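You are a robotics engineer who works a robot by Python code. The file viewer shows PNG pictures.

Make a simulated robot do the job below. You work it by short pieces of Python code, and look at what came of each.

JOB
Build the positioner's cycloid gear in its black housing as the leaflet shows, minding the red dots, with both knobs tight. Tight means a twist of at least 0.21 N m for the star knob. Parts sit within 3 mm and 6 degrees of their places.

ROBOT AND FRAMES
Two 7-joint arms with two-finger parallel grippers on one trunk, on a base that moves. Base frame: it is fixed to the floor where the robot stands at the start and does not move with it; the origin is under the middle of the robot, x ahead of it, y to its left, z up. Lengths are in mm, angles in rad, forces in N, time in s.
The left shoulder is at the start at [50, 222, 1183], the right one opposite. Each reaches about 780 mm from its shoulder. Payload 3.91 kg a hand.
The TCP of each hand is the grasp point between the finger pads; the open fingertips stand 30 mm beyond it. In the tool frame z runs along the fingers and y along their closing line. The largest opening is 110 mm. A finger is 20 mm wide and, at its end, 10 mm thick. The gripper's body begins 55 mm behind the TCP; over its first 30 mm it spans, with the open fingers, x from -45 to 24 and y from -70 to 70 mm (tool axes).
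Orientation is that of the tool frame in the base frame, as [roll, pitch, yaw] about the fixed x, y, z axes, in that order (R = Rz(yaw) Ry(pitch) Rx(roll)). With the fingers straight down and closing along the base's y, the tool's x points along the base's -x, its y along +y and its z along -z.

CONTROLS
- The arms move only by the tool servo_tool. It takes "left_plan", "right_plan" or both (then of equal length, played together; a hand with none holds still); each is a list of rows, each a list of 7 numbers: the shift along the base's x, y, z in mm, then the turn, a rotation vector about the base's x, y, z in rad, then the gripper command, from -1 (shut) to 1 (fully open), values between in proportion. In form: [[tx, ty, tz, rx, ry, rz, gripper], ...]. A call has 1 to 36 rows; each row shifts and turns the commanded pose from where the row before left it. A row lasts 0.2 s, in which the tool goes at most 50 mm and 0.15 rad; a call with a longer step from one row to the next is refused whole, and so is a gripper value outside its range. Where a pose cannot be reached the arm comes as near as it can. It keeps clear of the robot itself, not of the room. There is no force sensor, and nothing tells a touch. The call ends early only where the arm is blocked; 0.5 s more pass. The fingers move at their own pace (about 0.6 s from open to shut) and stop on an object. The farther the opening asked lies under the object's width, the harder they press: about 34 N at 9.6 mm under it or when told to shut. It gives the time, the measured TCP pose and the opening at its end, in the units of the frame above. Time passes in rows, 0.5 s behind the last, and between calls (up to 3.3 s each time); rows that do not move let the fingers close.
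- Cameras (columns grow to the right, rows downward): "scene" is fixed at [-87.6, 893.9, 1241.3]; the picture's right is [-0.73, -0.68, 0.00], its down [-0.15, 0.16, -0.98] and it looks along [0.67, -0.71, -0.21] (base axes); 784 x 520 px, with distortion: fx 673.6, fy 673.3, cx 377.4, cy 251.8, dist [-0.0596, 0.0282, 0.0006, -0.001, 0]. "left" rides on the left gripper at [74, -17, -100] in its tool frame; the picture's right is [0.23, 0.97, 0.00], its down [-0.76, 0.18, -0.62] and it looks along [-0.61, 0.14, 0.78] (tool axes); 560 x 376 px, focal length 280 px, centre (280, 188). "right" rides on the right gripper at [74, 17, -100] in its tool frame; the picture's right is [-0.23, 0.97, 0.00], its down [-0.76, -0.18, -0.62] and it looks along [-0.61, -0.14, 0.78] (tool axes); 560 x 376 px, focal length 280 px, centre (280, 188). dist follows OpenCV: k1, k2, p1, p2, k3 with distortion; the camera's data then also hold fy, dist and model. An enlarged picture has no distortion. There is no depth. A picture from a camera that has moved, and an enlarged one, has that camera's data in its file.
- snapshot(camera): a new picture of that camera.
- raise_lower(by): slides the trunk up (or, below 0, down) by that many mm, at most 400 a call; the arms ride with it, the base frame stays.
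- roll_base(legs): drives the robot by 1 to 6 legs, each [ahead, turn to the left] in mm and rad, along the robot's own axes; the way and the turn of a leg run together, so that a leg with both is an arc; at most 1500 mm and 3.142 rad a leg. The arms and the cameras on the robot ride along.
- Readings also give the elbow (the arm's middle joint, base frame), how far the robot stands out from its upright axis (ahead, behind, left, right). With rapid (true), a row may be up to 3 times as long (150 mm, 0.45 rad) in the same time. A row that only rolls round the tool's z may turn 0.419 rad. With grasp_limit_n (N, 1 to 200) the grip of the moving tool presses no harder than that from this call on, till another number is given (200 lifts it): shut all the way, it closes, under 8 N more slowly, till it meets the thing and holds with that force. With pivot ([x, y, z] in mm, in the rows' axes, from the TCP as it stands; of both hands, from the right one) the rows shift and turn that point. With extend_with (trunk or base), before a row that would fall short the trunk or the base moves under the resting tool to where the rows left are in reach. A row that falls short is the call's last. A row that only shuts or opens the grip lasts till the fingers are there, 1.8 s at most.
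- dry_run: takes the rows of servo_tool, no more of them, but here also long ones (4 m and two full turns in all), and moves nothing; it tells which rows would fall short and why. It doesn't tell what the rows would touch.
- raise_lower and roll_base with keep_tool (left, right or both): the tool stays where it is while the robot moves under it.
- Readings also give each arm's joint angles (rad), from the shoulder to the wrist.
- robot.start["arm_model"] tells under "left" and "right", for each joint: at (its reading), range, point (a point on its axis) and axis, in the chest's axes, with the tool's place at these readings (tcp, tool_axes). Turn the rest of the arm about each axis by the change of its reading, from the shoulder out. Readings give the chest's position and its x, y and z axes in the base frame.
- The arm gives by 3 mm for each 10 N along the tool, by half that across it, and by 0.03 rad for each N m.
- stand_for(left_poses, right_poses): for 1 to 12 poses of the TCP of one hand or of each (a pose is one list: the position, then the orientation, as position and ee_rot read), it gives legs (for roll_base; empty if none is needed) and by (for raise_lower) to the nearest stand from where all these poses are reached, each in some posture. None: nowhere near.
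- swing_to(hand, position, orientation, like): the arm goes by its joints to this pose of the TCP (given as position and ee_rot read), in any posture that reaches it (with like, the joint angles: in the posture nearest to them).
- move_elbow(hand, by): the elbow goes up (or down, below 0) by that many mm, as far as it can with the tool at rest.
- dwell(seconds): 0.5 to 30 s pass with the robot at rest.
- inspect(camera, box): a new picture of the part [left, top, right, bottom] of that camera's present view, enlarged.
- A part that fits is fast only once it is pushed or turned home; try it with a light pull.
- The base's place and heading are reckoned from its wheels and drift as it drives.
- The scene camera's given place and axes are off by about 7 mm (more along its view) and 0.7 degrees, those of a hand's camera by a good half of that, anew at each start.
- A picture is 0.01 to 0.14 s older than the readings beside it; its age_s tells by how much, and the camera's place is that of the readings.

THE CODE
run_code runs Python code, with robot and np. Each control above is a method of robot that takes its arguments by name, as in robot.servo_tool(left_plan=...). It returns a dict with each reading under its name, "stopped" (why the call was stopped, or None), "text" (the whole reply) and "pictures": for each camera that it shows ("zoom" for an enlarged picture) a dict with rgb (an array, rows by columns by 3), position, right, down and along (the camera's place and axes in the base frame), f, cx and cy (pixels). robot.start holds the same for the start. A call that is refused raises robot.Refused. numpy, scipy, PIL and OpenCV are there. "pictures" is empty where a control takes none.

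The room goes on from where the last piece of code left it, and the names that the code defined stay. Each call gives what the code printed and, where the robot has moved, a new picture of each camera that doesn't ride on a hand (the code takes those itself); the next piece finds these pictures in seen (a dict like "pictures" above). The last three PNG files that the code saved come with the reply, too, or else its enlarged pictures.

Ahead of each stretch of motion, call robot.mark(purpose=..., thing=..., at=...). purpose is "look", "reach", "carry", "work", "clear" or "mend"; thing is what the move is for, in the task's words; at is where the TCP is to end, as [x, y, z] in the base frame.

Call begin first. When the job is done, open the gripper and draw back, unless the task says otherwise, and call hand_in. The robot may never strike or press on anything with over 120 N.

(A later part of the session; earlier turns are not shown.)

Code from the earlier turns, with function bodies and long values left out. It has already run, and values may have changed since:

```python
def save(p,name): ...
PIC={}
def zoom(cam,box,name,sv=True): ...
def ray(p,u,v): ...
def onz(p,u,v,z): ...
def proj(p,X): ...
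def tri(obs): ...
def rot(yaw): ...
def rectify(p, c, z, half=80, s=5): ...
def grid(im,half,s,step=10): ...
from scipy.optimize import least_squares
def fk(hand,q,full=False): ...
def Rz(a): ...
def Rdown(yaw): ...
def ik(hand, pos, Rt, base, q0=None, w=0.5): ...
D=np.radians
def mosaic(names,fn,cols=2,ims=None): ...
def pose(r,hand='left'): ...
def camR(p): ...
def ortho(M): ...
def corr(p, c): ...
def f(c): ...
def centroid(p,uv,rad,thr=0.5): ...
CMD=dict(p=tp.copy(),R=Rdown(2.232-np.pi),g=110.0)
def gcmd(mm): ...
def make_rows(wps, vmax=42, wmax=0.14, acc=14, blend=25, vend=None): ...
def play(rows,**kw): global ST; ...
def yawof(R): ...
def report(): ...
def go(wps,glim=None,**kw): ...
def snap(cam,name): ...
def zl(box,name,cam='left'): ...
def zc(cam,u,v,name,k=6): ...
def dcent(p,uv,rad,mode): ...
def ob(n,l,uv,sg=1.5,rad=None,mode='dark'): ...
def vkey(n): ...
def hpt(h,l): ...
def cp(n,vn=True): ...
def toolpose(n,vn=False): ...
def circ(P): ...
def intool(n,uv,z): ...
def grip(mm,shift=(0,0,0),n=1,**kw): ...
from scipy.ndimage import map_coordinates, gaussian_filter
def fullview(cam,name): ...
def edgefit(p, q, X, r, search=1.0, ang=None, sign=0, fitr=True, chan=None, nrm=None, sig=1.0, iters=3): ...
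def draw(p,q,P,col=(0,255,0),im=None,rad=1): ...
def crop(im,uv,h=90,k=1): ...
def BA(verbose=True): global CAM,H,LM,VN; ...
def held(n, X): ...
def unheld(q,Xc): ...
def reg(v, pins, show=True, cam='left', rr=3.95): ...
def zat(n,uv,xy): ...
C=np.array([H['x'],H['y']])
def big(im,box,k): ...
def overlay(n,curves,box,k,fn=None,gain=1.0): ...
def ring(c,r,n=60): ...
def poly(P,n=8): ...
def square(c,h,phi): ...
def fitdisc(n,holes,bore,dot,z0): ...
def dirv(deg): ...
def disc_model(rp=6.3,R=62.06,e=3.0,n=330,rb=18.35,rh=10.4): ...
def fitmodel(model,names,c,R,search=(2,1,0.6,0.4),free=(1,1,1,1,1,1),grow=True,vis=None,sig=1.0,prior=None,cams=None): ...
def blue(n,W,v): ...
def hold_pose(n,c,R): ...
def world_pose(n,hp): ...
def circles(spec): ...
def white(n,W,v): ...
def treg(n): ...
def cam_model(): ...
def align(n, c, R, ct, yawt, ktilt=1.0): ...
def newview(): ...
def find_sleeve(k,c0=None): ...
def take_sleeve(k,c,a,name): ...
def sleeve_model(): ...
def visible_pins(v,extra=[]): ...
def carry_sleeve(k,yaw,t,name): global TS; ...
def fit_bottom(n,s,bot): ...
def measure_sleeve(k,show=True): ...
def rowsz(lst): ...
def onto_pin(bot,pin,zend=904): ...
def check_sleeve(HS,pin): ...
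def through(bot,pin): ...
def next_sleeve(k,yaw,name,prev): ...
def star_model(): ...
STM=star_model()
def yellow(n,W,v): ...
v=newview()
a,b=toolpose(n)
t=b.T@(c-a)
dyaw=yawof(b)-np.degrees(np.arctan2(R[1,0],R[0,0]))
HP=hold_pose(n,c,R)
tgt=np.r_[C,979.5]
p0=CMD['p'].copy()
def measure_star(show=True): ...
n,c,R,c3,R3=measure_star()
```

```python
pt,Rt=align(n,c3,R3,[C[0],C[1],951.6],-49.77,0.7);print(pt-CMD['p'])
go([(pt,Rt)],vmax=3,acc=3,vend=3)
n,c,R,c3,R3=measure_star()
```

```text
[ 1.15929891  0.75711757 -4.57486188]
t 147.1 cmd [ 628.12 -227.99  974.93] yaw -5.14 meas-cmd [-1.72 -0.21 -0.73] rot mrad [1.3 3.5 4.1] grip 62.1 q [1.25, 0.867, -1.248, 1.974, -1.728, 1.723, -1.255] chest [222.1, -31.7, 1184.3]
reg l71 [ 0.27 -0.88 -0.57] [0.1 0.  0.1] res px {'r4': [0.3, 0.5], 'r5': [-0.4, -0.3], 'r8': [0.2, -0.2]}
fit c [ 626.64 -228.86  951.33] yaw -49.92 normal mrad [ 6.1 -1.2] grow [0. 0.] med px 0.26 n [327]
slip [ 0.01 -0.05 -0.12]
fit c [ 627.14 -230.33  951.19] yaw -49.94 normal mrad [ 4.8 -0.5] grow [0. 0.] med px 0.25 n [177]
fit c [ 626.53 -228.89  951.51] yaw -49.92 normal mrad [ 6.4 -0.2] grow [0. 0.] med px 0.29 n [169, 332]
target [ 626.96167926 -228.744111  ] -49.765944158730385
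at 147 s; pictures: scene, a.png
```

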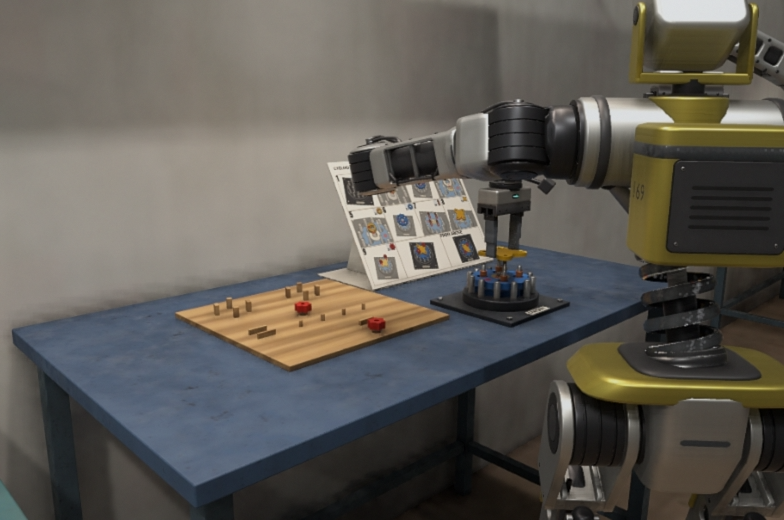

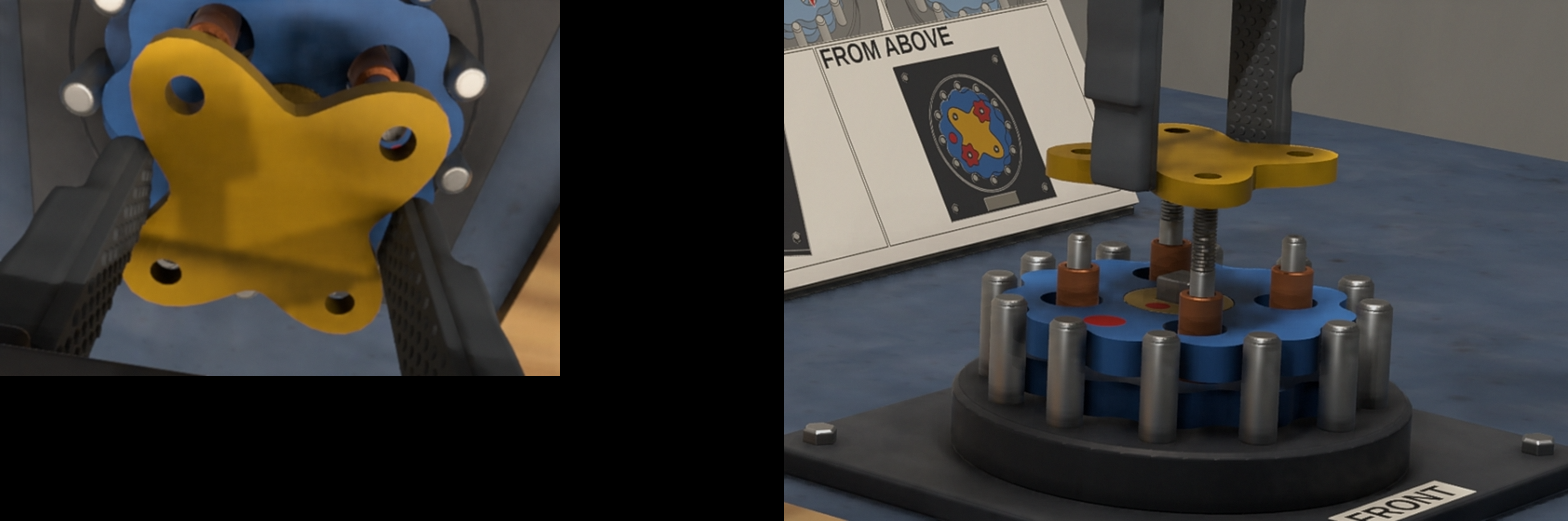

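```python
rows=rowsz([(0.35,0.1,-0.8),(0,0,-1.7),(0,0,-2),(0,0,-5),(0,0,-6),(0,0,-3)]);rows[0][4]=-0.002;rows[0][5]=D(0.1)
play(rows)
n,c,R,c3,R3=measure_star()
```

```text
t 148.8 cmd [ 628.47 -227.89  956.43] yaw -5.04 meas-cmd [ 0.33 -0.21 -0.63] rot mrad [ 0.6 -2.4  4.4] grip 62.1 q [1.213, 0.869, -1.271, 1.969, -1.775, 1.684, -1.26] chest [221.8, -31.7, 1184.3]
reg l72 [ 0.59 -0.38 -0.24] [0.  0.1 0.2] res px {'r4': [0.3, 0.5], 'r5': [-0.3, -0.2], 'r8': [-0.2, -0.0], 'r9': [0.3, -0.3]}
fit c [ 627.53 -228.67  931.97] yaw -49.76 normal mrad [-1.3  0.6] grow [0. 0.] med px 0.29 n [280]
slip [ 0.02 -0.03 -0.17]
fit c [ 626.89 -228.31  932.2 ] yaw -49.76 normal mrad [-1.  -1.1] grow [0. 0.] med px 0.26 n [147]
fit c [ 627.42 -228.7   932.09] yaw -49.74 normal mrad [-1.2  0.6] grow [0. 0.] med px 0.32 n [140, 287]
target [ 626.96167926 -228.744111  ] -49.765944158730385
at 149 s; pictures: scene, a.png
```

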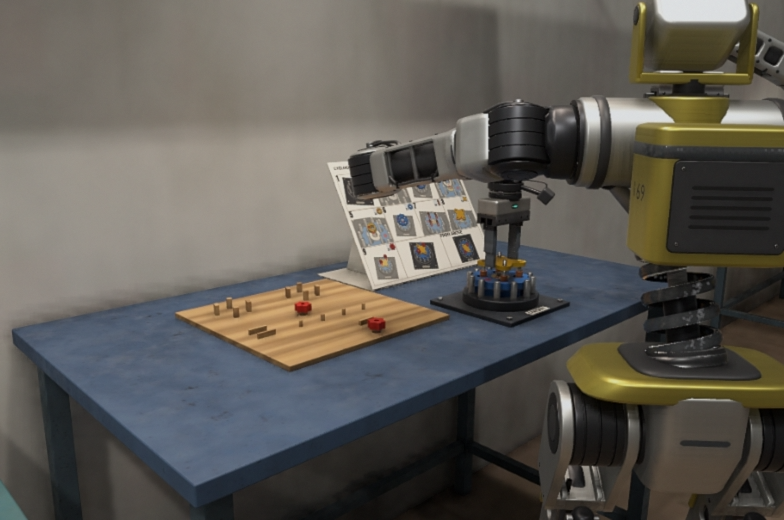

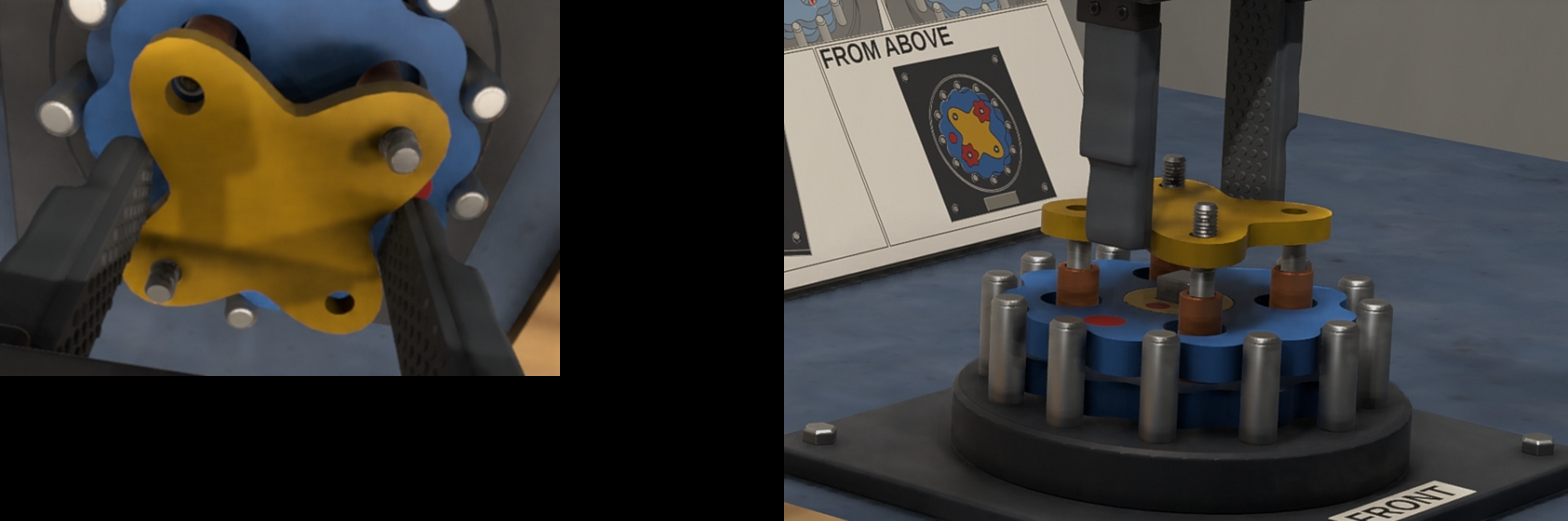

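```python
play(rowsz([(-0.4,0,-1.5),(0,0,-2.5),(0,0,-3.5),(0,0,-3),(0,0,-1.8)]))
n,c,R,c3,R3=measure_star()
```

```text
t 150.1 cmd [ 628.07 -227.89  944.13] yaw -5.04 meas-cmd [-0.17 -0.11 -0.63] rot mrad [-0.4 -2.3  4.4] grip 62.1 q [1.192, 0.869, -1.283, 1.967, -1.798, 1.662, -1.26] chest [222.1, -31.9, 1184.3]
reg l73 [-0.25 -0.22 -0.6 ] [0.  0.1 0. ] res px {'r4': [0.3, 0.2], 'r5': [-0.2, -0.1], 'r8': [-0.3, 0.0], 'r9': [0.3, -0.1]}
fit c [ 626.86 -228.34  920.97] yaw -49.74 normal mrad [-5.2  0.8] grow [0. 0.] med px 0.35 n [268]
slip [ 0.02 -0.03 -0.11]
fit c [ 625.44 -226.62  921.64] yaw -49.66 normal mrad [-2.5  1.2] grow [0. 0.] med px 0.28 n [142]
fit c [ 626.75 -228.36  921.12] yaw -49.74 normal mrad [-3.7  2.2] grow [0. 0.] med px 0.38 n [127, 276]
target [ 626.96167926 -228.744111  ] -49.765944158730385
at 150 s; pictures: scene, a.png
```

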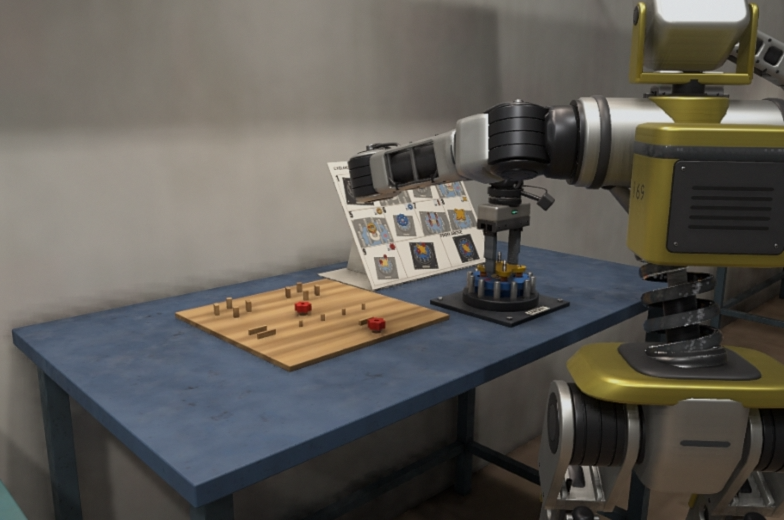

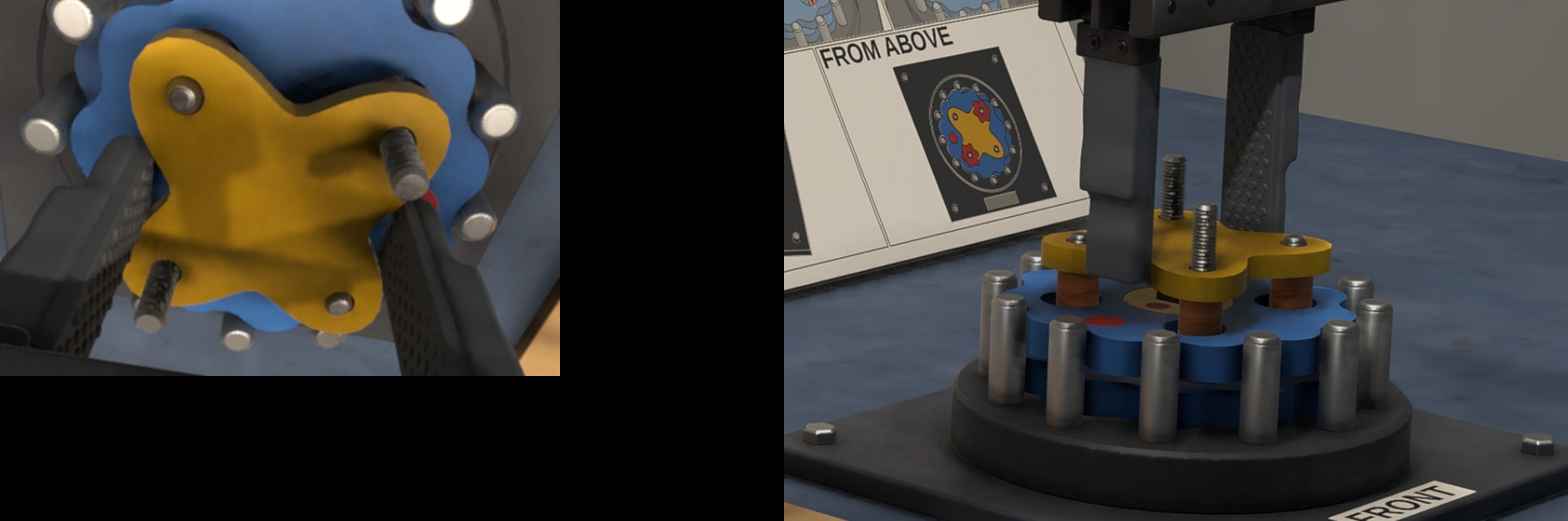

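```python
def redprof(n,c):
    q=cp(n);a_=gaussian_filter(np.asarray(PIC[n]['rgb']).astype(float),(1,1,0));th=np.radians(np.arange(0,360,2.0));rr=np.arange(8,22,0.03);out=[]
    for t in th:
        uv=proj(q,c+np.outer(rr,[np.cos(t),np.sin(t),0]));v=np.stack([map_coordinates(a_[...,k],[uv[:,1]-.5,uv[:,0]-.5],order=1,mode='nearest') for k in range(3)],-1)
        d=np.linalg.norm(v-v[:40].mean(0),axis=1);out.append(rr[np.argmax(d>22)])
    return th,np.array(out)
th,pr=redprof('l3_knob',LM['knob1'])
A=np.c_[np.ones(len(th)),np.cos(th),np.sin(th),np.cos(6*th),np.sin(6*th),np.cos(12*th),np.sin(12*th)]
s_=least_squares(lambda x:A@x-pr,np.r_[15,np.zeros(6)],loss='cauchy',f_scale=0.15);x=s_.x;print(x.round(2),'amp',np.hypot(x[3],x[4]),'lobe at',np.degrees(np.arctan2(x[4],x[3]))/6,np.median(abs(s_.fun)))
print('hole',edgefit(PIC['l3_knob'],cp('l3_knob'),LM['knob1'],4.4,1,sign=1)[:3])
for uv in [(0,187),(112,351),(147,300)]: print('rail',onz(cp('l3_knob'),*uv,860).round(1))
zc('scene',376,325,'s74_k1',6);zc('scene',303,308,'s74_k2',6)
K1=LM['knob1']
i1=overlay('s74_k1',[ring(K1,17.5),ring(K1-[0,0,14],17.5),ring(K1-[0,0,21],10)],(312,190,472,330),4,gain=1.4)
i2=big(np.asarray(PIC['s74_k2']['rgb']),(312,190,472,330),4)
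mosaic(None,'a.png',2,[i1,np.clip(i2*1.4,0,255).astype(np.uint8)])
```

```text
[13.9   0.1   0.02 -1.84  0.41  0.02 -0.  ] amp 1.8827969307045858 lobe at 27.910303488109278 0.039519847290026
hole (array([681.91078763,  78.72067727, 871.14867764]), np.float64(4.372129037995313), np.float64(0.008554151013004989))
rail [695.6  56.  860. ]
rail [703.2  74.9 860. ]
rail [697.4  75.2 860. ]
at 150 s; pictures: a.png
```

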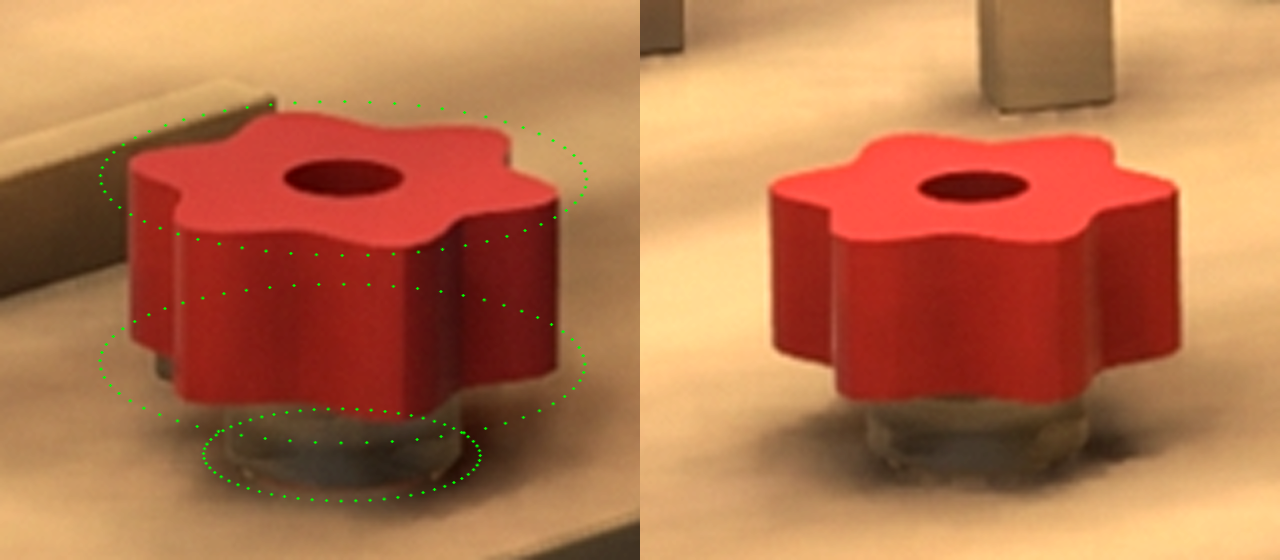

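```python
def knob_model():
    t=np.linspace(0,2*np.pi,150,endpoint=False);r=13.9+1.88*np.cos(6*t);dr=-1.88*6*np.sin(6*t)
    P=np.c_[r*np.cos(t),r*np.sin(t),0*t];T=np.c_[dr*np.cos(t)-r*np.sin(t),dr*np.sin(t)+r*np.cos(t)];T/=np.linalg.norm(T,axis=1)[:,None];N=np.c_[T[:,1],-T[:,0],0*t]
    P2,N2,G2=circles([((0,0,0),4.37,-1,50)])
    return np.vstack([P,P2]),np.vstack([N,N2]),np.r_[np.zeros(150,int),np.ones(50,int)]
KM=knob_model()
def red(n,W,v): s=v[:,2];return (s[:,0]>1.9*s[:,1])&(s[:,0]>1.9*s[:,2])&(s[:,0]>45)
def yw(R): return np.degrees(np.arctan2(R[1,0],R[0,0]))
p0=CMD['p'].copy();gK=np.array([681.9,78.7,0])
robot.mark(purpose='clear',thing='star plate',at=list(p0+[0,0,60]))
grip(73)
robot.mark(purpose='reach',thing='first knob',at=list(gK+[0,0,918]))
rows=make_rows([(np.r_[p0[:2],1005],-5,72),((660,-60,1000),70,55),(gK+[0,0,965],147.9,46),(gK+[0,0,918],147.9,44)],blend=28,vend=7)
print(len(rows),robot.dry_run(left_plan=rows)['text'])
play(rows)
v=newview();n=v+'_k';zc('left',*proj(cp(v),K1),n,5)
c,R=fitmodel(KM,[n],K1,Rz(D(27.9)),search=(3,2,1,0.6),vis=red,grow=False,free=(1,1,1,0,0,1))
a,b=toolpose(n);print('in tool',b.T@(c-a),'yaw diff',yawof(b)-yw(R))
zc('scene',500,280,'s75');mosaic(None,'a.png',2,[overlay(n,[KM[0]@R.T+c],(0,0,560,376),1.385),PIC['s75']['rgb']])
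```

```text
t 150.7 cmd [ 628.07 -227.89  944.13] yaw -5.04 meas-cmd [-2.97 -0.31 -0.43] rot mrad [-0.4 -2.3  4.4] grip 73.2 q [1.192, 0.871, -1.283, 1.972, -1.799, 1.662, -1.257] chest [222.0, -31.6, 1184.4]
25 every row is in reach
t 156.1 cmd [681.9  78.7 918. ] yaw 147.9 meas-cmd [-2.   0.1  0.5] rot mrad [ 1.3 -0.8  1.3] grip 44.2 q [1.084, 2.049, -1.569, 2.354, -1.73, 1.112, 0.696] chest [221.9, -31.6, 1183.8]
fit c [682.14  77.08 870.74] yaw 27.8 normal mrad [0. 0.] grow [0. 0.] med px 0.26 n [198]
in tool [ 2.42708477 -1.28538851 47.04579815] yaw diff 120.23305894918829
at 156 s; pictures: scene, a.png
```

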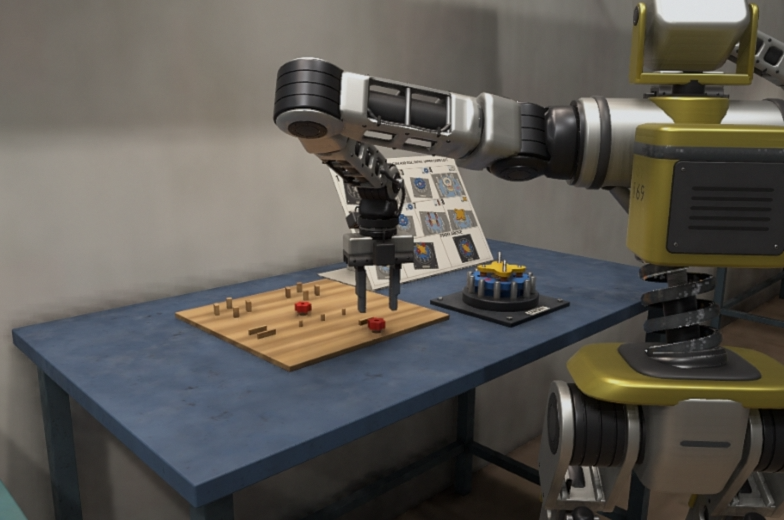

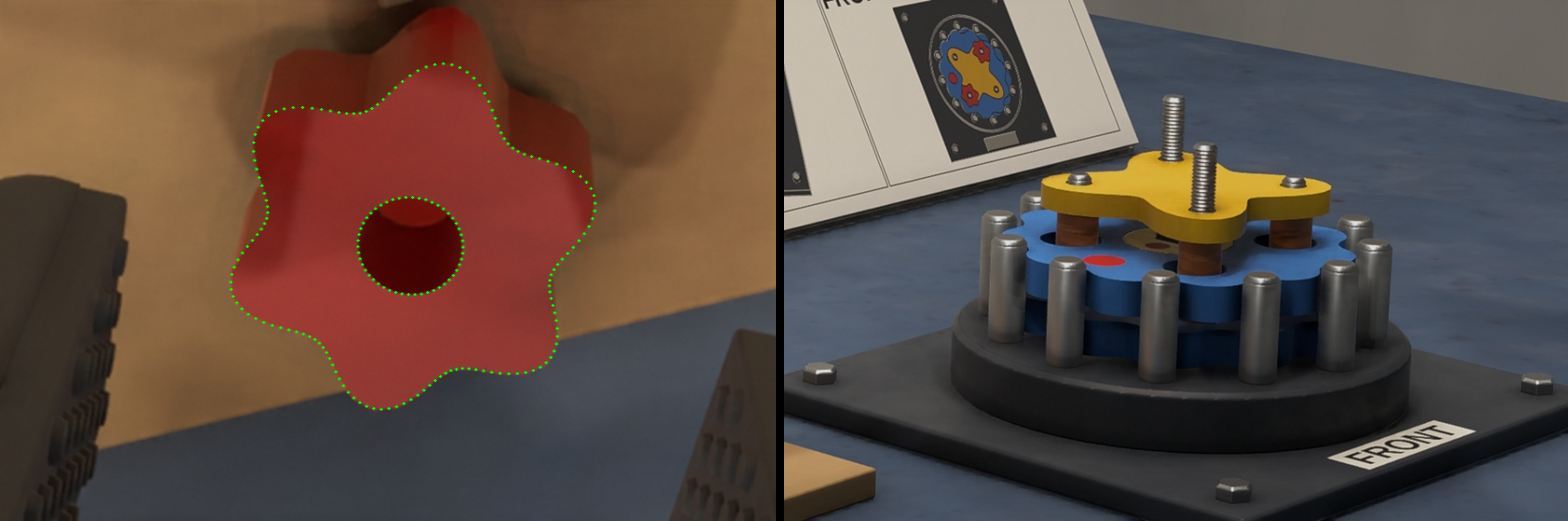

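```python
def see_knob(c0,R0,free=(1,1,1,0,0,1),search=(3,2,1,0.6),registered=False):
    v=newview()
    if registered: reg(v,visible_pins(v),show=False)
    n=v+'_k';zc('left',*proj(cp(v),c0),n,5)
    c,R=fitmodel(KM,[n],c0,R0,search=search,vis=red,grow=False,free=free)
    a,b=treg(n);t=b.T@(c-a);print('in tool',t.round(2),'yaw diff mod 60',round((yawof(b)-yw(R)+30)%60-30,2))
    return n,c,R,a,b,t
tgt=CMD['p']+(c+[0,0,19.5])-a
robot.mark(purpose='reach',thing='first knob',at=list(tgt))
go([(tgt+[0,0,12],147.7,42),(tgt,147.7,40)],vmax=12,acc=8,vend=4,blend=6)
n,c,R,a,b,t=see_knob(c,R);save(PIC[n],'a.png')
```

```text
t 157.6 cmd [684.7   78.45 890.46] yaw 147.7 meas-cmd [-1.3   0.15  0.94] rot mrad [ 0.5 -0.3  6.7] grip 40.6 q [1.049, 1.984, -1.639, 2.309, -1.806, 1.03, 0.738] chest [221.9, -31.6, 1183.8]
fit c [682.19  78.97 871.55] yaw 27.86 normal mrad [0. 0.] grow [0. 0.] med px 0.3 n [199]
in tool [-0.61 -1.27 19.24] yaw diff mod 60 0.2
at 158 s; pictures: scene, a.png
```

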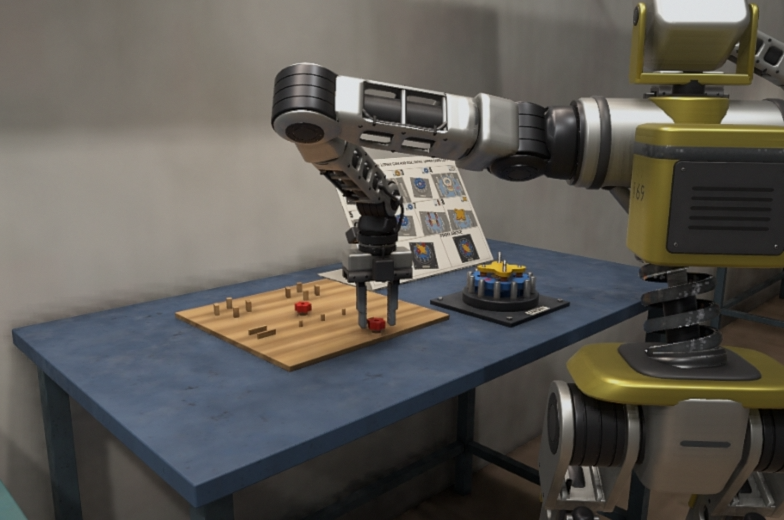

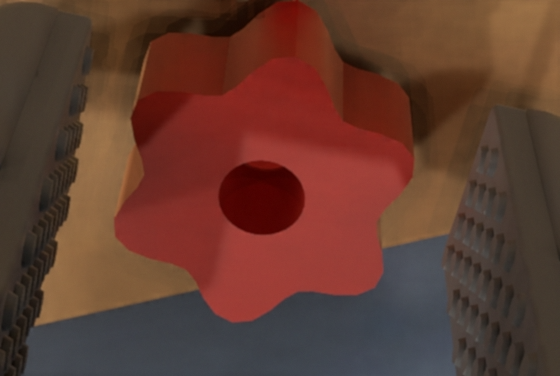

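```python
grip(0,shift=b@np.array([-0.6,-1.1,0]),grasp_limit_n=20)
n,c,R,a,b,t=see_knob(c,R);HK=hold_pose(n,c,R)
pin=hpt(H,('in',3));Rt=Rdown(D(225));tgt=pin-Rt@[t[0],t[1],t[2]+20.3]+[0,0,4.5]
robot.mark(purpose='carry',thing='first knob',at=list(tgt))
p0=CMD['p'].copy()
rows=make_rows([(p0+[0,0,70],150),(p0*0.7+tgt*0.3+[0,0,85],175),(tgt+[0,0,26],225),(tgt,225)],blend=24,vend=6)
print(len(rows),robot.dry_run(left_plan=rows)['text'])
play(rows)
HELD=(17,18,41)
v=newview();n,c,R,a,b,t=see_knob(*world_pose(v,HK),registered=True,search=(2,1,0.6))
print('offset',c-20.3*R[:,2]-pin)
s='s'+vkey(n)[1:];zc('scene',500,255,s);u=proj(cp(s),pin).astype(int)
i2=overlay(s,[KM[0]@R.T+c,ring(c-[0,0,20.3],8.3,40),ring(pin,2.3,12)],(u[0]-80,u[1]-100,u[0]+80,u[1]+30),4,gain=1.4)
mosaic(None,'a.png',2,[overlay(n,[KM[0]@R.T+c],(0,0,560,376),1.385),i2])
```

```text
t 158.5 cmd [684.77  79.7  890.46] yaw 147.7 meas-cmd [-2.47 -1.   -0.16] rot mrad [-0.6 -2.   6.7] grip 26.5 q [1.049, 1.988, -1.641, 2.307, -1.803, 1.026, 0.733] chest [221.9, -31.6, 1183.8]
fit c [682.55  80.26 872.42] yaw 27.83 normal mrad [0. 0.] grow [0. 0.] med px 0.35 n [181]
in tool [-0.64 -0.13 19.31] yaw diff mod 60 0.26
16 every row is in reach
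t 162.1 cmd [ 650.45 -255.49  986.36] yaw -135.0 meas-cmd [-0.55  1.29  2.34] rot mrad [0.4 0.4 5.6] grip 26.4 q [1.292, 0.81, -1.223, 1.833, -1.723, 1.754, 2.677] chest [222.6, -30.3, 1181.8]
reg l78 [-0.31 -0.18 -0.73] [ 0.3 -0.1  0.3] res px {'r0': [0.1, 0.5], 'r4': [-0.9, -0.3], 'r6': [0.4, -0.3], 'r7': [0.5, -0.3], 'r11': [-0.0, 0.3]}
fit c [ 649.27 -254.9   968.62] yaw 104.98 normal mrad [-0.9  2.9] grow [0. 0.] med px 0.2 n [164]
in tool [-0.75 -0.11 19.6 ] yaw diff mod 60 0.28
offset [-0.61328363  0.9014874   6.07041337]
at 162 s; pictures: scene, a.png
```

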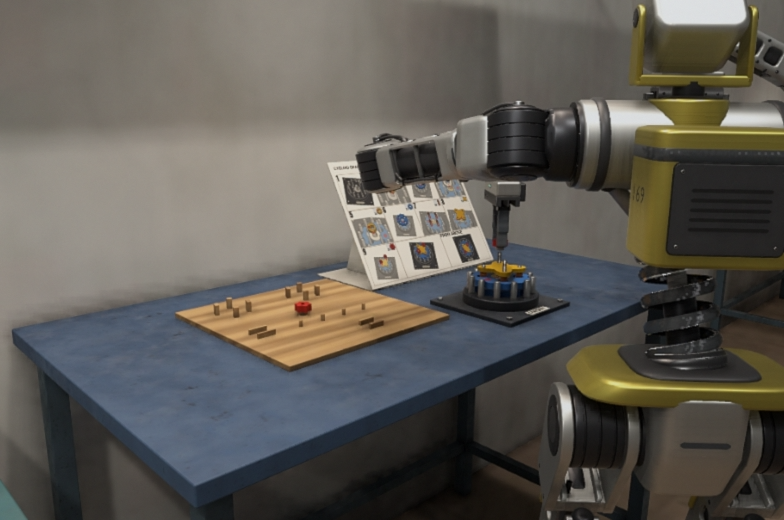

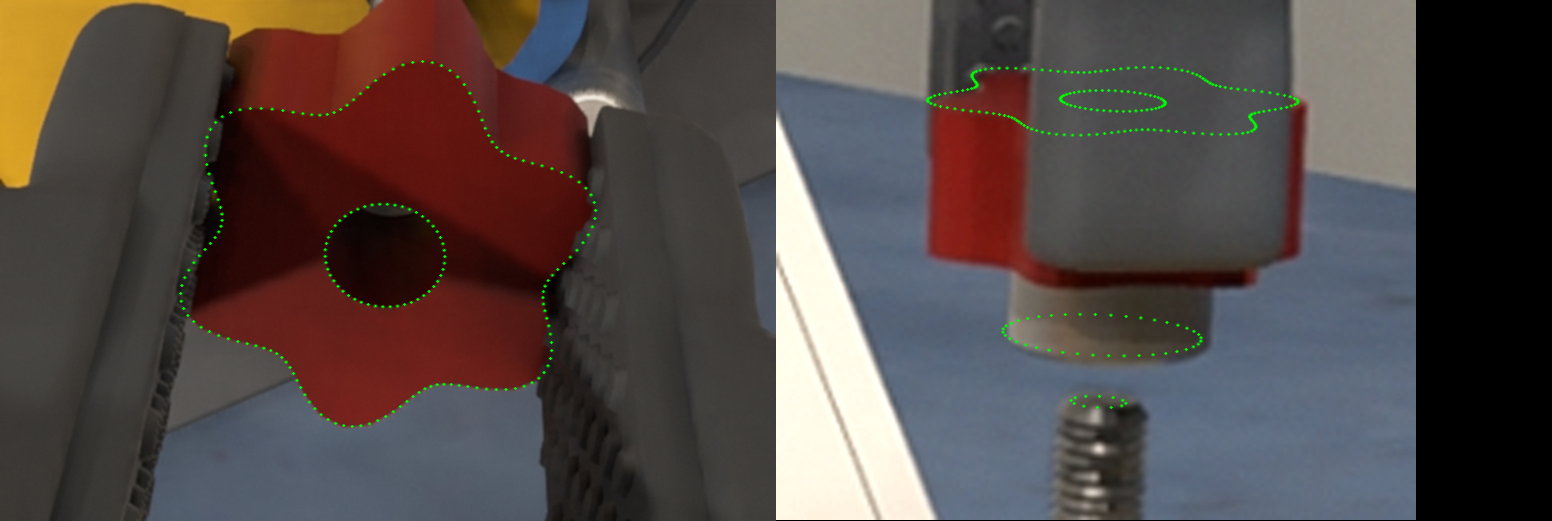

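```python
robot.mark(purpose='carry',thing='first knob',at=list(CMD['p']+[0.8,-0.75,-8]))
play(rowsz([(0.8,-0.75,-2.5),(0,0,-2),(0,0,-2),(0,0,-1.5)]))
def look_knob(pin,HK=None,cR=None):
    v=newview()
    n,c,R,a,b,t=see_knob(*(cR or world_pose(v,HK)),registered=True,search=(2.5,1.5,1,0.6))
    print('knob top',c.round(2),'hub offset',(c-21*R[:,2]-pin).round(2))
    s='s'+vkey(n)[1:];zc('scene',500,258,s);u=proj(cp(s),pin).astype(int)
    i2=overlay(s,[KM[0]@R.T+c,ring(c-[0,0,21],8.3,40),ring(pin,2.3,12)],(u[0]-85,u[1]-75,u[0]+85,u[1]+98),3,gain=1.4)
    mosaic(None,'a.png',2,[overlay(n,[KM[0]@R.T+c],(0,0,560,376),1.385),i2])
    return n,c,R,a,b,t
n,c,R,a,b,t=look_knob(pin,HK)
```

```text
t 163.3 cmd [ 651.25 -256.24  978.36] yaw -135.0 meas-cmd [0.45 0.24 2.14] rot mrad [-2.5 -2.5  4.6] grip 26.4 q [1.278, 0.806, -1.232, 1.824, -1.738, 1.738, 2.67] chest [222.6, -30.3, 1181.8]
reg l80 [ 0.93  0.08 -0.6 ] [ 0.3 -0.1  0.7] res px {'r0': [0.3, 0.9], 'r4': [-0.8, -0.5], 'r6': [0.2, -0.4], 'r7': [0.6, -0.5], 'r11': [-0.1, 0.5]}
fit c [ 650.05 -256.12  960.53] yaw 104.98 normal mrad [-0.6  3.1] grow [0. 0.] med px 0.2 n [162]
in tool [-0.74 -0.1  19.59] yaw diff mod 60 0.26
knob top [ 650.05 -256.12  960.53] hub offset [ 0.16 -0.33 -2.72]
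at 163 s; pictures: scene, a.png
```

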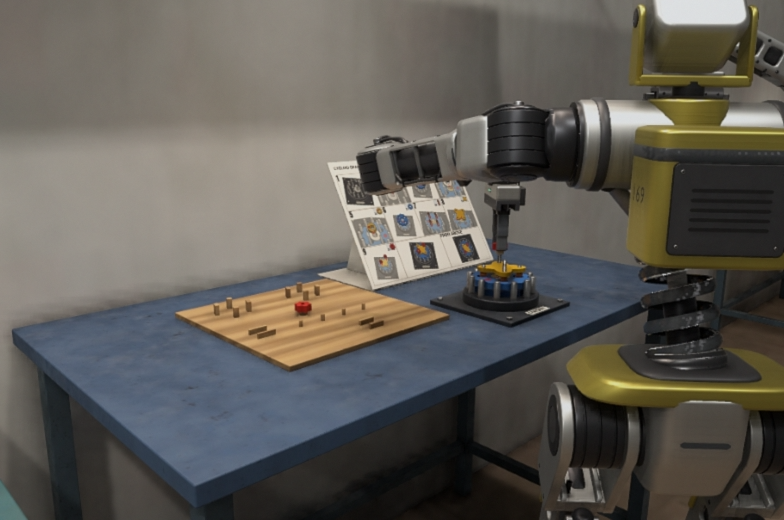

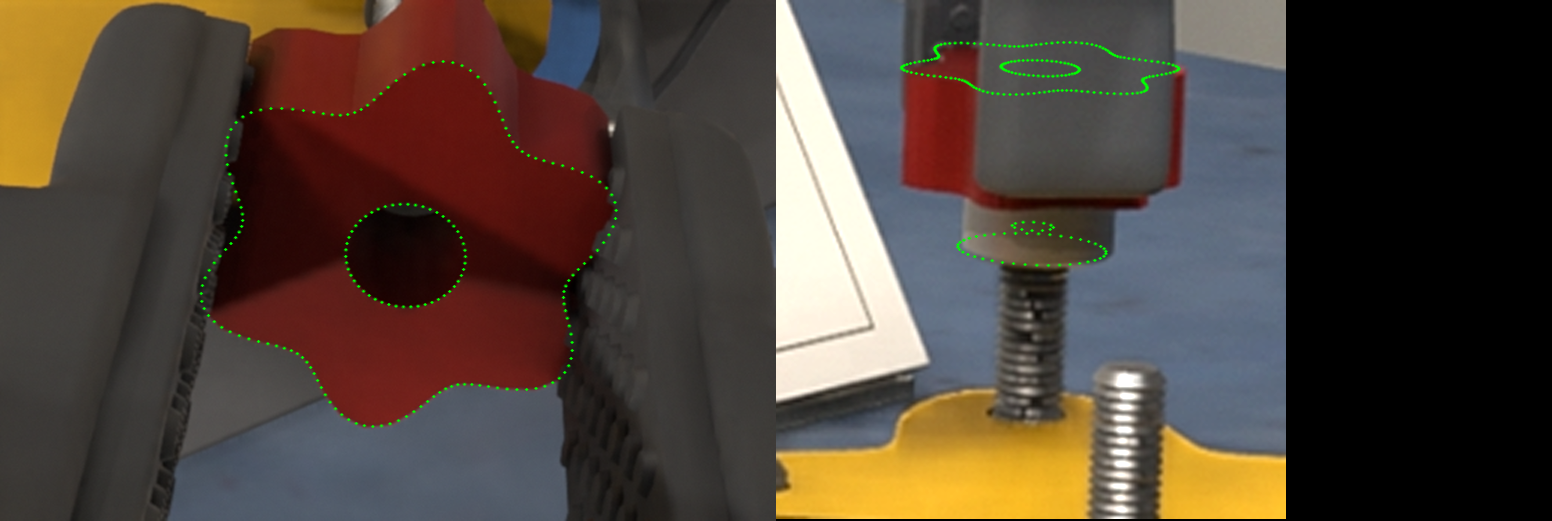

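```python
play(rowsz([(-0.1,0.2,-2),(0,0,-2)]))
n,c,R,a,b,t=look_knob(pin,HK)
```

```text
t 164.2 cmd [ 651.15 -256.04  974.36] yaw -135.0 meas-cmd [-1.55 -0.36  1.54] rot mrad [ 1.7 -5.4  5.6] grip 26.4 q [1.271, 0.805, -1.237, 1.826, -1.747, 1.733, 2.674] chest [222.7, -30.1, 1181.8]
reg l82 [-0.35  1.44 -0.68] [ 0.1 -0.1  0.2] res px {'r0': [0.1, 0.6], 'r4': [-1.0, -0.2], 'r6': [0.3, -0.3], 'r7': [0.6, -0.4], 'r11': [0.0, 0.3]}
fit c [ 649.44 -255.95  956.2 ] yaw 104.99 normal mrad [-3.2  0.2] grow [0. 0.] med px 0.21 n [166]
in tool [-0.71 -0.12 19.53] yaw diff mod 60 0.27
knob top [ 649.44 -255.95  956.2 ] hub offset [-0.39 -0.1  -7.05]
at 164 s; pictures: scene, a.png
```

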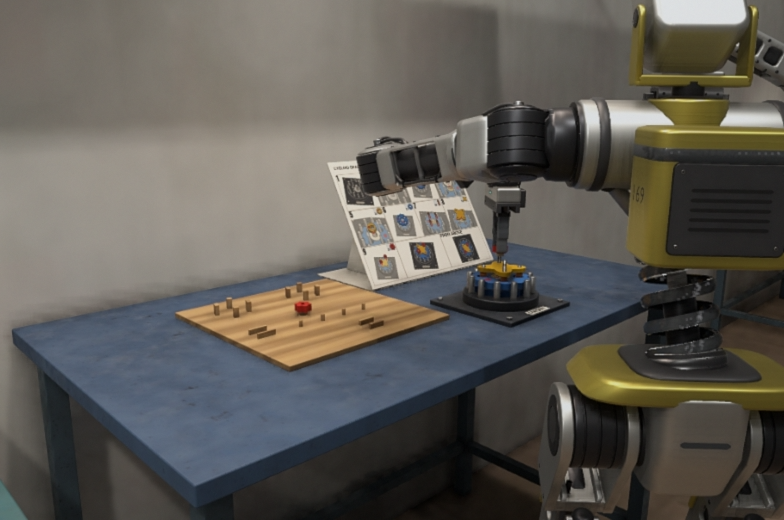

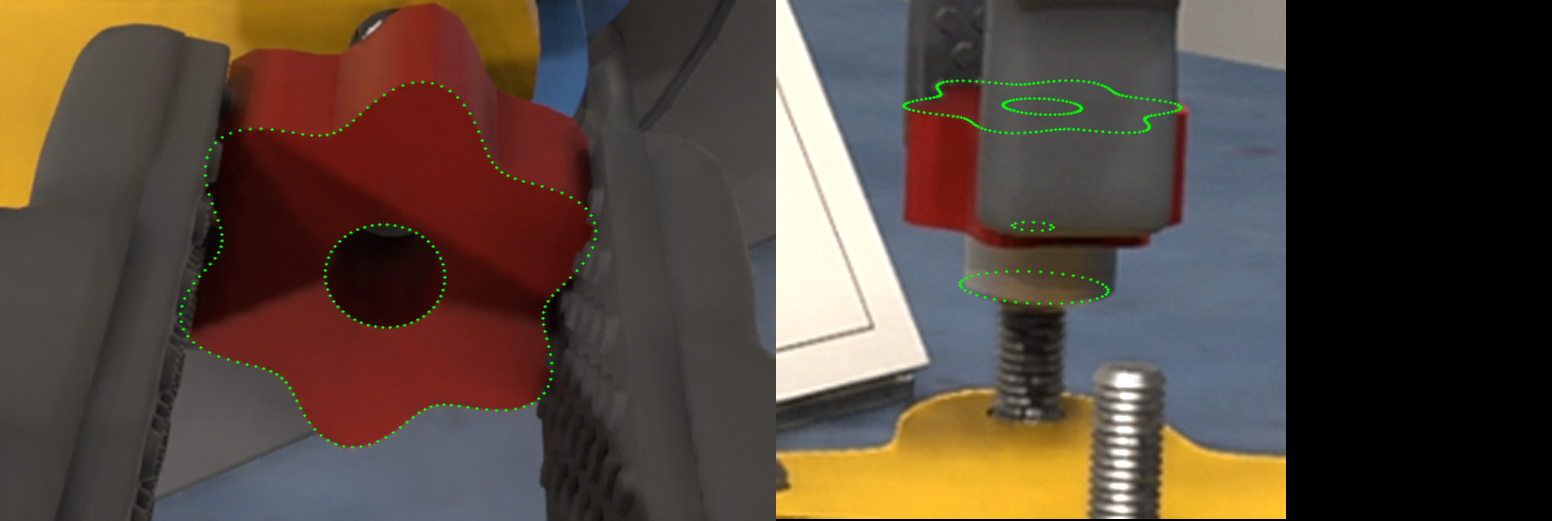

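```python
play(rowsz([(0.3,0.1,-2.5),(0,0,-2.5)]))
n,c,R,a,b,t=look_knob(pin,HK)
```

```text
t 165.0 cmd [ 651.45 -255.94  969.36] yaw -135.0 meas-cmd [-1.75  0.44  1.74] rot mrad [ 0.3 -4.   5.6] grip 26.4 q [1.26, 0.806, -1.241, 1.826, -1.756, 1.723, 2.672] chest [222.7, -30.1, 1181.8]
reg l84 [-0.76 -0.81  0.97] [ 0.3 -0.4  1.5] res px {'r0': [0.3, 1.1], 'r4': [-0.6, -0.7], 'r6': [0.3, -0.5], 'r7': [0.4, -0.8], 'r11': [-0.4, 0.7]}
fit c [ 649.58 -255.85  951.03] yaw 105.1 normal mrad [-3.4  2.4] grow [0. 0.] med px 0.24 n [164]
in tool [-0.7  -0.1  19.52] yaw diff mod 60 0.22
knob top [ 649.58 -255.85  951.03] hub offset [ -0.25  -0.04 -12.22]
at 165 s; pictures: scene, a.png
```

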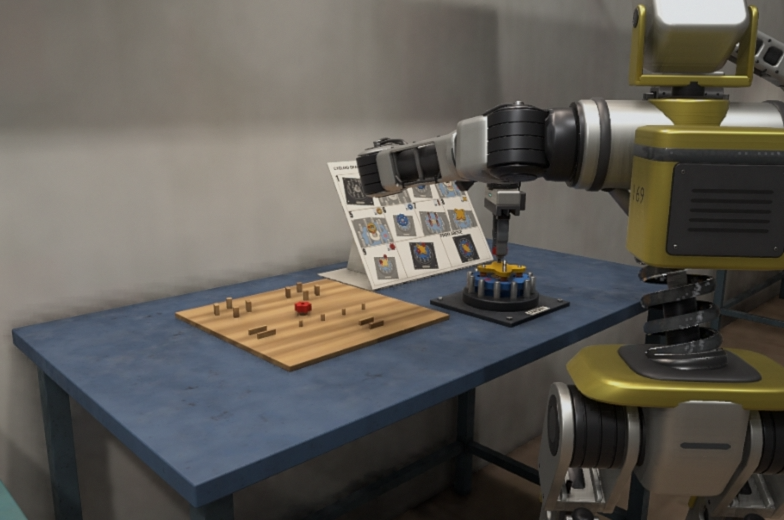

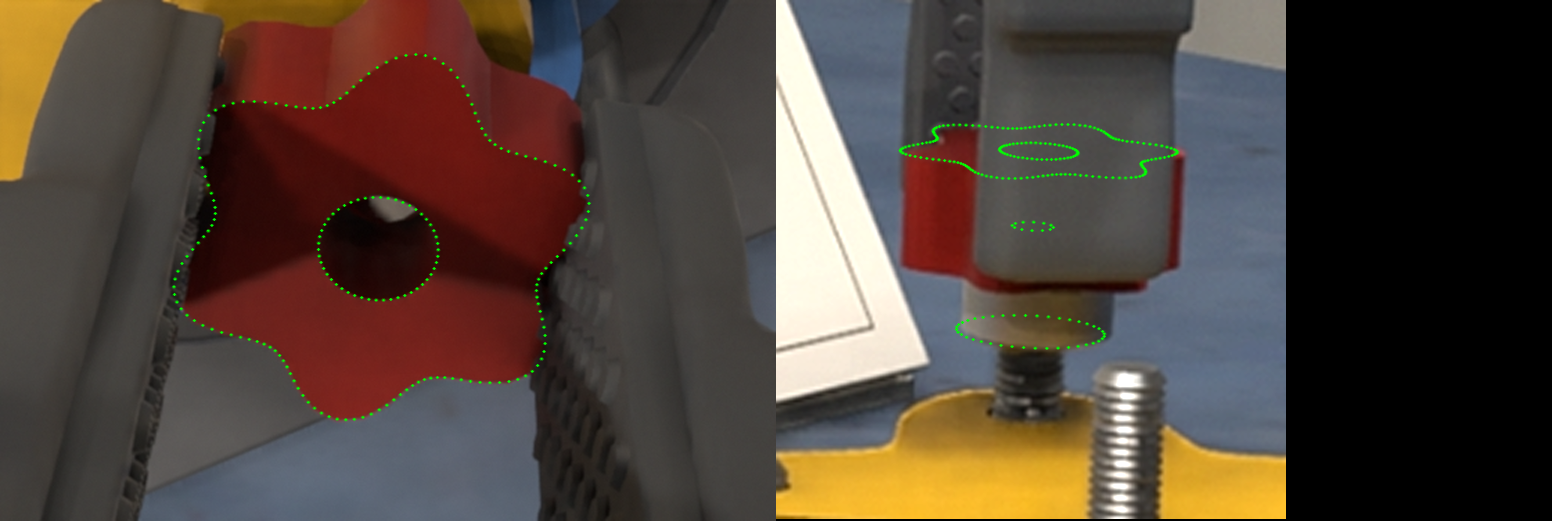

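```python
play(rowsz([(0,0,-2.5),(0,0,-2.5)]))
n,c,R,a,b,t=look_knob(pin,HK)
```

```text
t 165.6 cmd [ 651.45 -255.94  964.36] yaw -135.0 meas-cmd [-0.75  0.84  1.04] rot mrad [ 0.3 -6.8  7.6] grip 26.5 q [1.253, 0.808, -1.244, 1.827, -1.765, 1.714, 2.672] chest [223.2, -30.6, 1181.2]
reg l86 [ 0.08 -0.72 -0.89] [ 0.4 -0.1  0.5] res px {'r0': [0.1, 0.8], 'r4': [-1.1, -0.4], 'r6': [0.5, -0.3], 'r7': [0.5, -0.6], 'r11': [0.0, 0.4]}
fit c [ 650.14 -255.63  946.78] yaw 105.17 normal mrad [-3.9  2.3] grow [0. 0.] med px 0.23 n [162]
in tool [-0.67 -0.07 19.57] yaw diff mod 60 0.18
knob top [ 650.14 -255.63  946.78] hub offset [  0.32   0.18 -16.47]
at 166 s; pictures: scene, a.png
```

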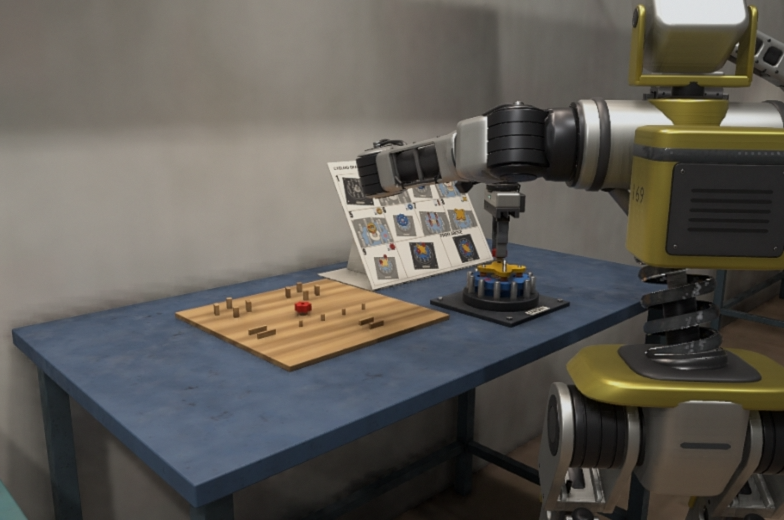

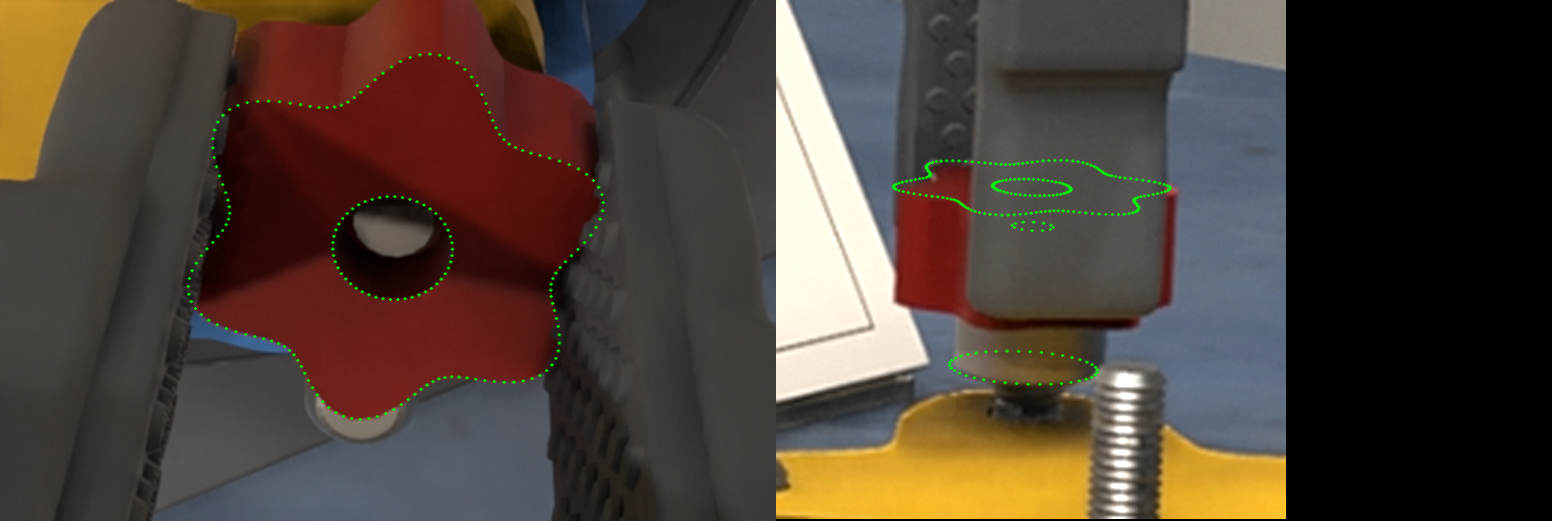

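```python
play(rowsz([(-0.2,-0.1,-2.5)]))
n,c,R,a,b,t=look_knob(pin,HK)
```

```text
t 165.9 cmd [ 651.25 -256.04  961.86] yaw -135.0 meas-cmd [-0.55  0.94  3.54] rot mrad [ 0.3 -6.8  7.6] grip 26.4 q [1.251, 0.806, -1.244, 1.824, -1.766, 1.714, 2.67] chest [224.1, -30.3, 1180.5]
reg l88 [ 0.06 -0.71 -0.85] [ 0.4 -0.1  0.6] res px {'r0': [0.1, 0.8], 'r4': [-1.1, -0.4], 'r6': [0.4, -0.4], 'r7': [0.7, -0.6], 'r11': [-0.1, 0.5]}
fit c [ 650.14 -255.62  946.74] yaw 105.15 normal mrad [-4.2  2.2] grow [0. 0.] med px 0.24 n [165]
in tool [-0.66 -0.07 19.56] yaw diff mod 60 0.19
knob top [ 650.14 -255.62  946.74] hub offset [  0.33   0.19 -16.51]
at 166 s; pictures: scene, a.png
```

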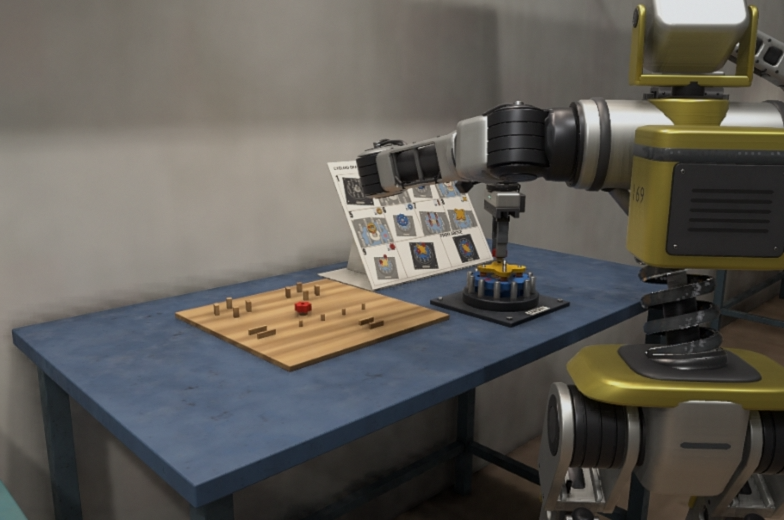

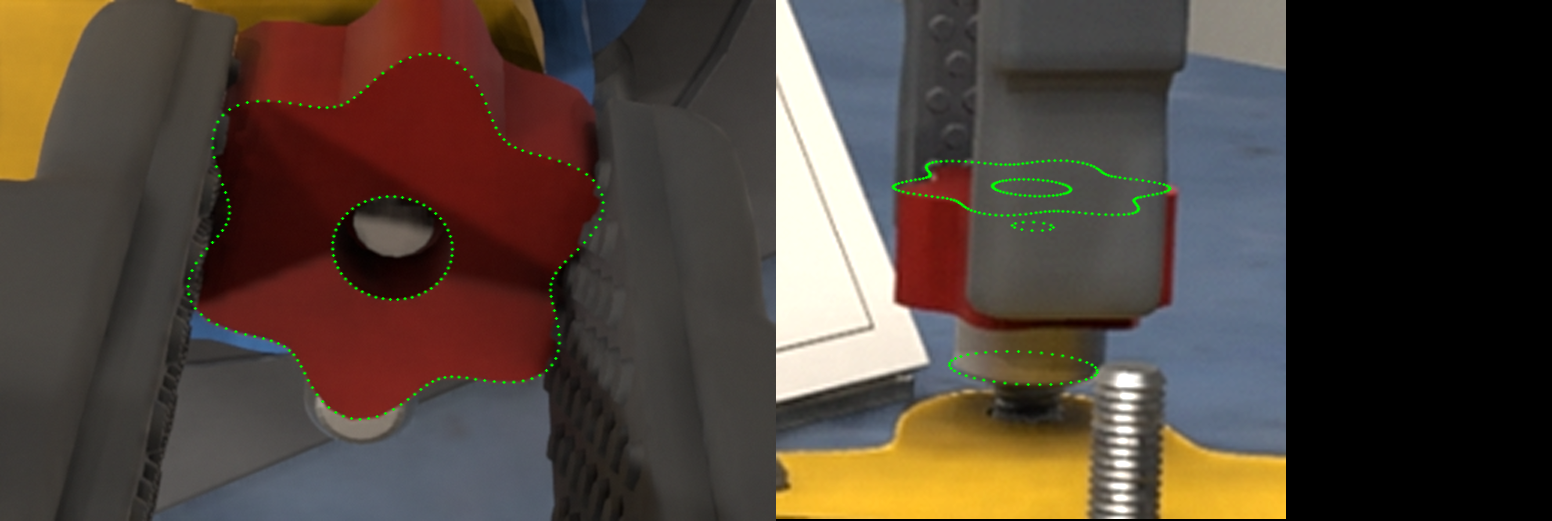

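```python
def roll_rows(deg,g,step=0.4,off=None,dz=0.0,ease=True):
    tot=abs(D(deg))
    for m in range(1,100):
        w=np.minimum(np.minimum((np.arange(m)+1)*0.5,(m-np.arange(m))*0.5),1.0) if ease else np.ones(m)
        if w.sum()*step>=tot: break
    ang=w/w.sum()*D(deg);rows=[];o=None if off is None else np.array([off[0],off[1],0.])
    for x in ang:
        sh=np.zeros(3)
        if o is not None: o2=Rz(x)@o;sh=o-o2;o=o2
        sh[2]=dz*x/D(deg);rows.append([*map(float,sh),0,0,float(x),gcmd(g)])
    return rows
robot.mark(purpose='work',thing='first knob',at=list(CMD['p']))
off=b@np.array([t[0],t[1],0])
try:
    play(roll_rows(-180,0,0.3,off=off))
except robot.Refused as e:
    print('refused',e);play(roll_rows(-180,0,0.148,off=off))
n,c,R,a,b,t=look_knob(pin,HK)
```

```text
t 168.7 cmd [ 650.22 -256.88  961.86] yaw 45.0 meas-cmd [-0.92  0.48  2.14] rot mrad [-3.2 -0.4  9.2] grip 26.4 q [1.342, 0.82, -1.37, 1.82, -1.717, 1.637, -0.456] chest [222.6, -31.5, 1183.4]
reg l90 [ 0.05 -0.12 -0.35] [ 0.3  0.6 -0.5] res px {'r1': [-3.4, -3.2], 'r5': [0.3, 0.2], 'r6': [1.1, -0.4], 'r7': [0.3, -1.0], 'r8': [-1.3, -0.4], 'r9': [-0.0, 1.6], 'r10': [0.8, 2.7]}
fit c [ 649.65 -256.48  946.34] yaw -74.45 normal mrad [-1.1  2.9] grow [0. 0.] med px 0.32 n [158]
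in tool [-0.4  -0.17 19.12] yaw diff mod 60 -0.06
knob top [ 649.65 -256.48  946.34] hub offset [ -0.23  -0.68 -16.91]
at 169 s; pictures: scene, a.png
```

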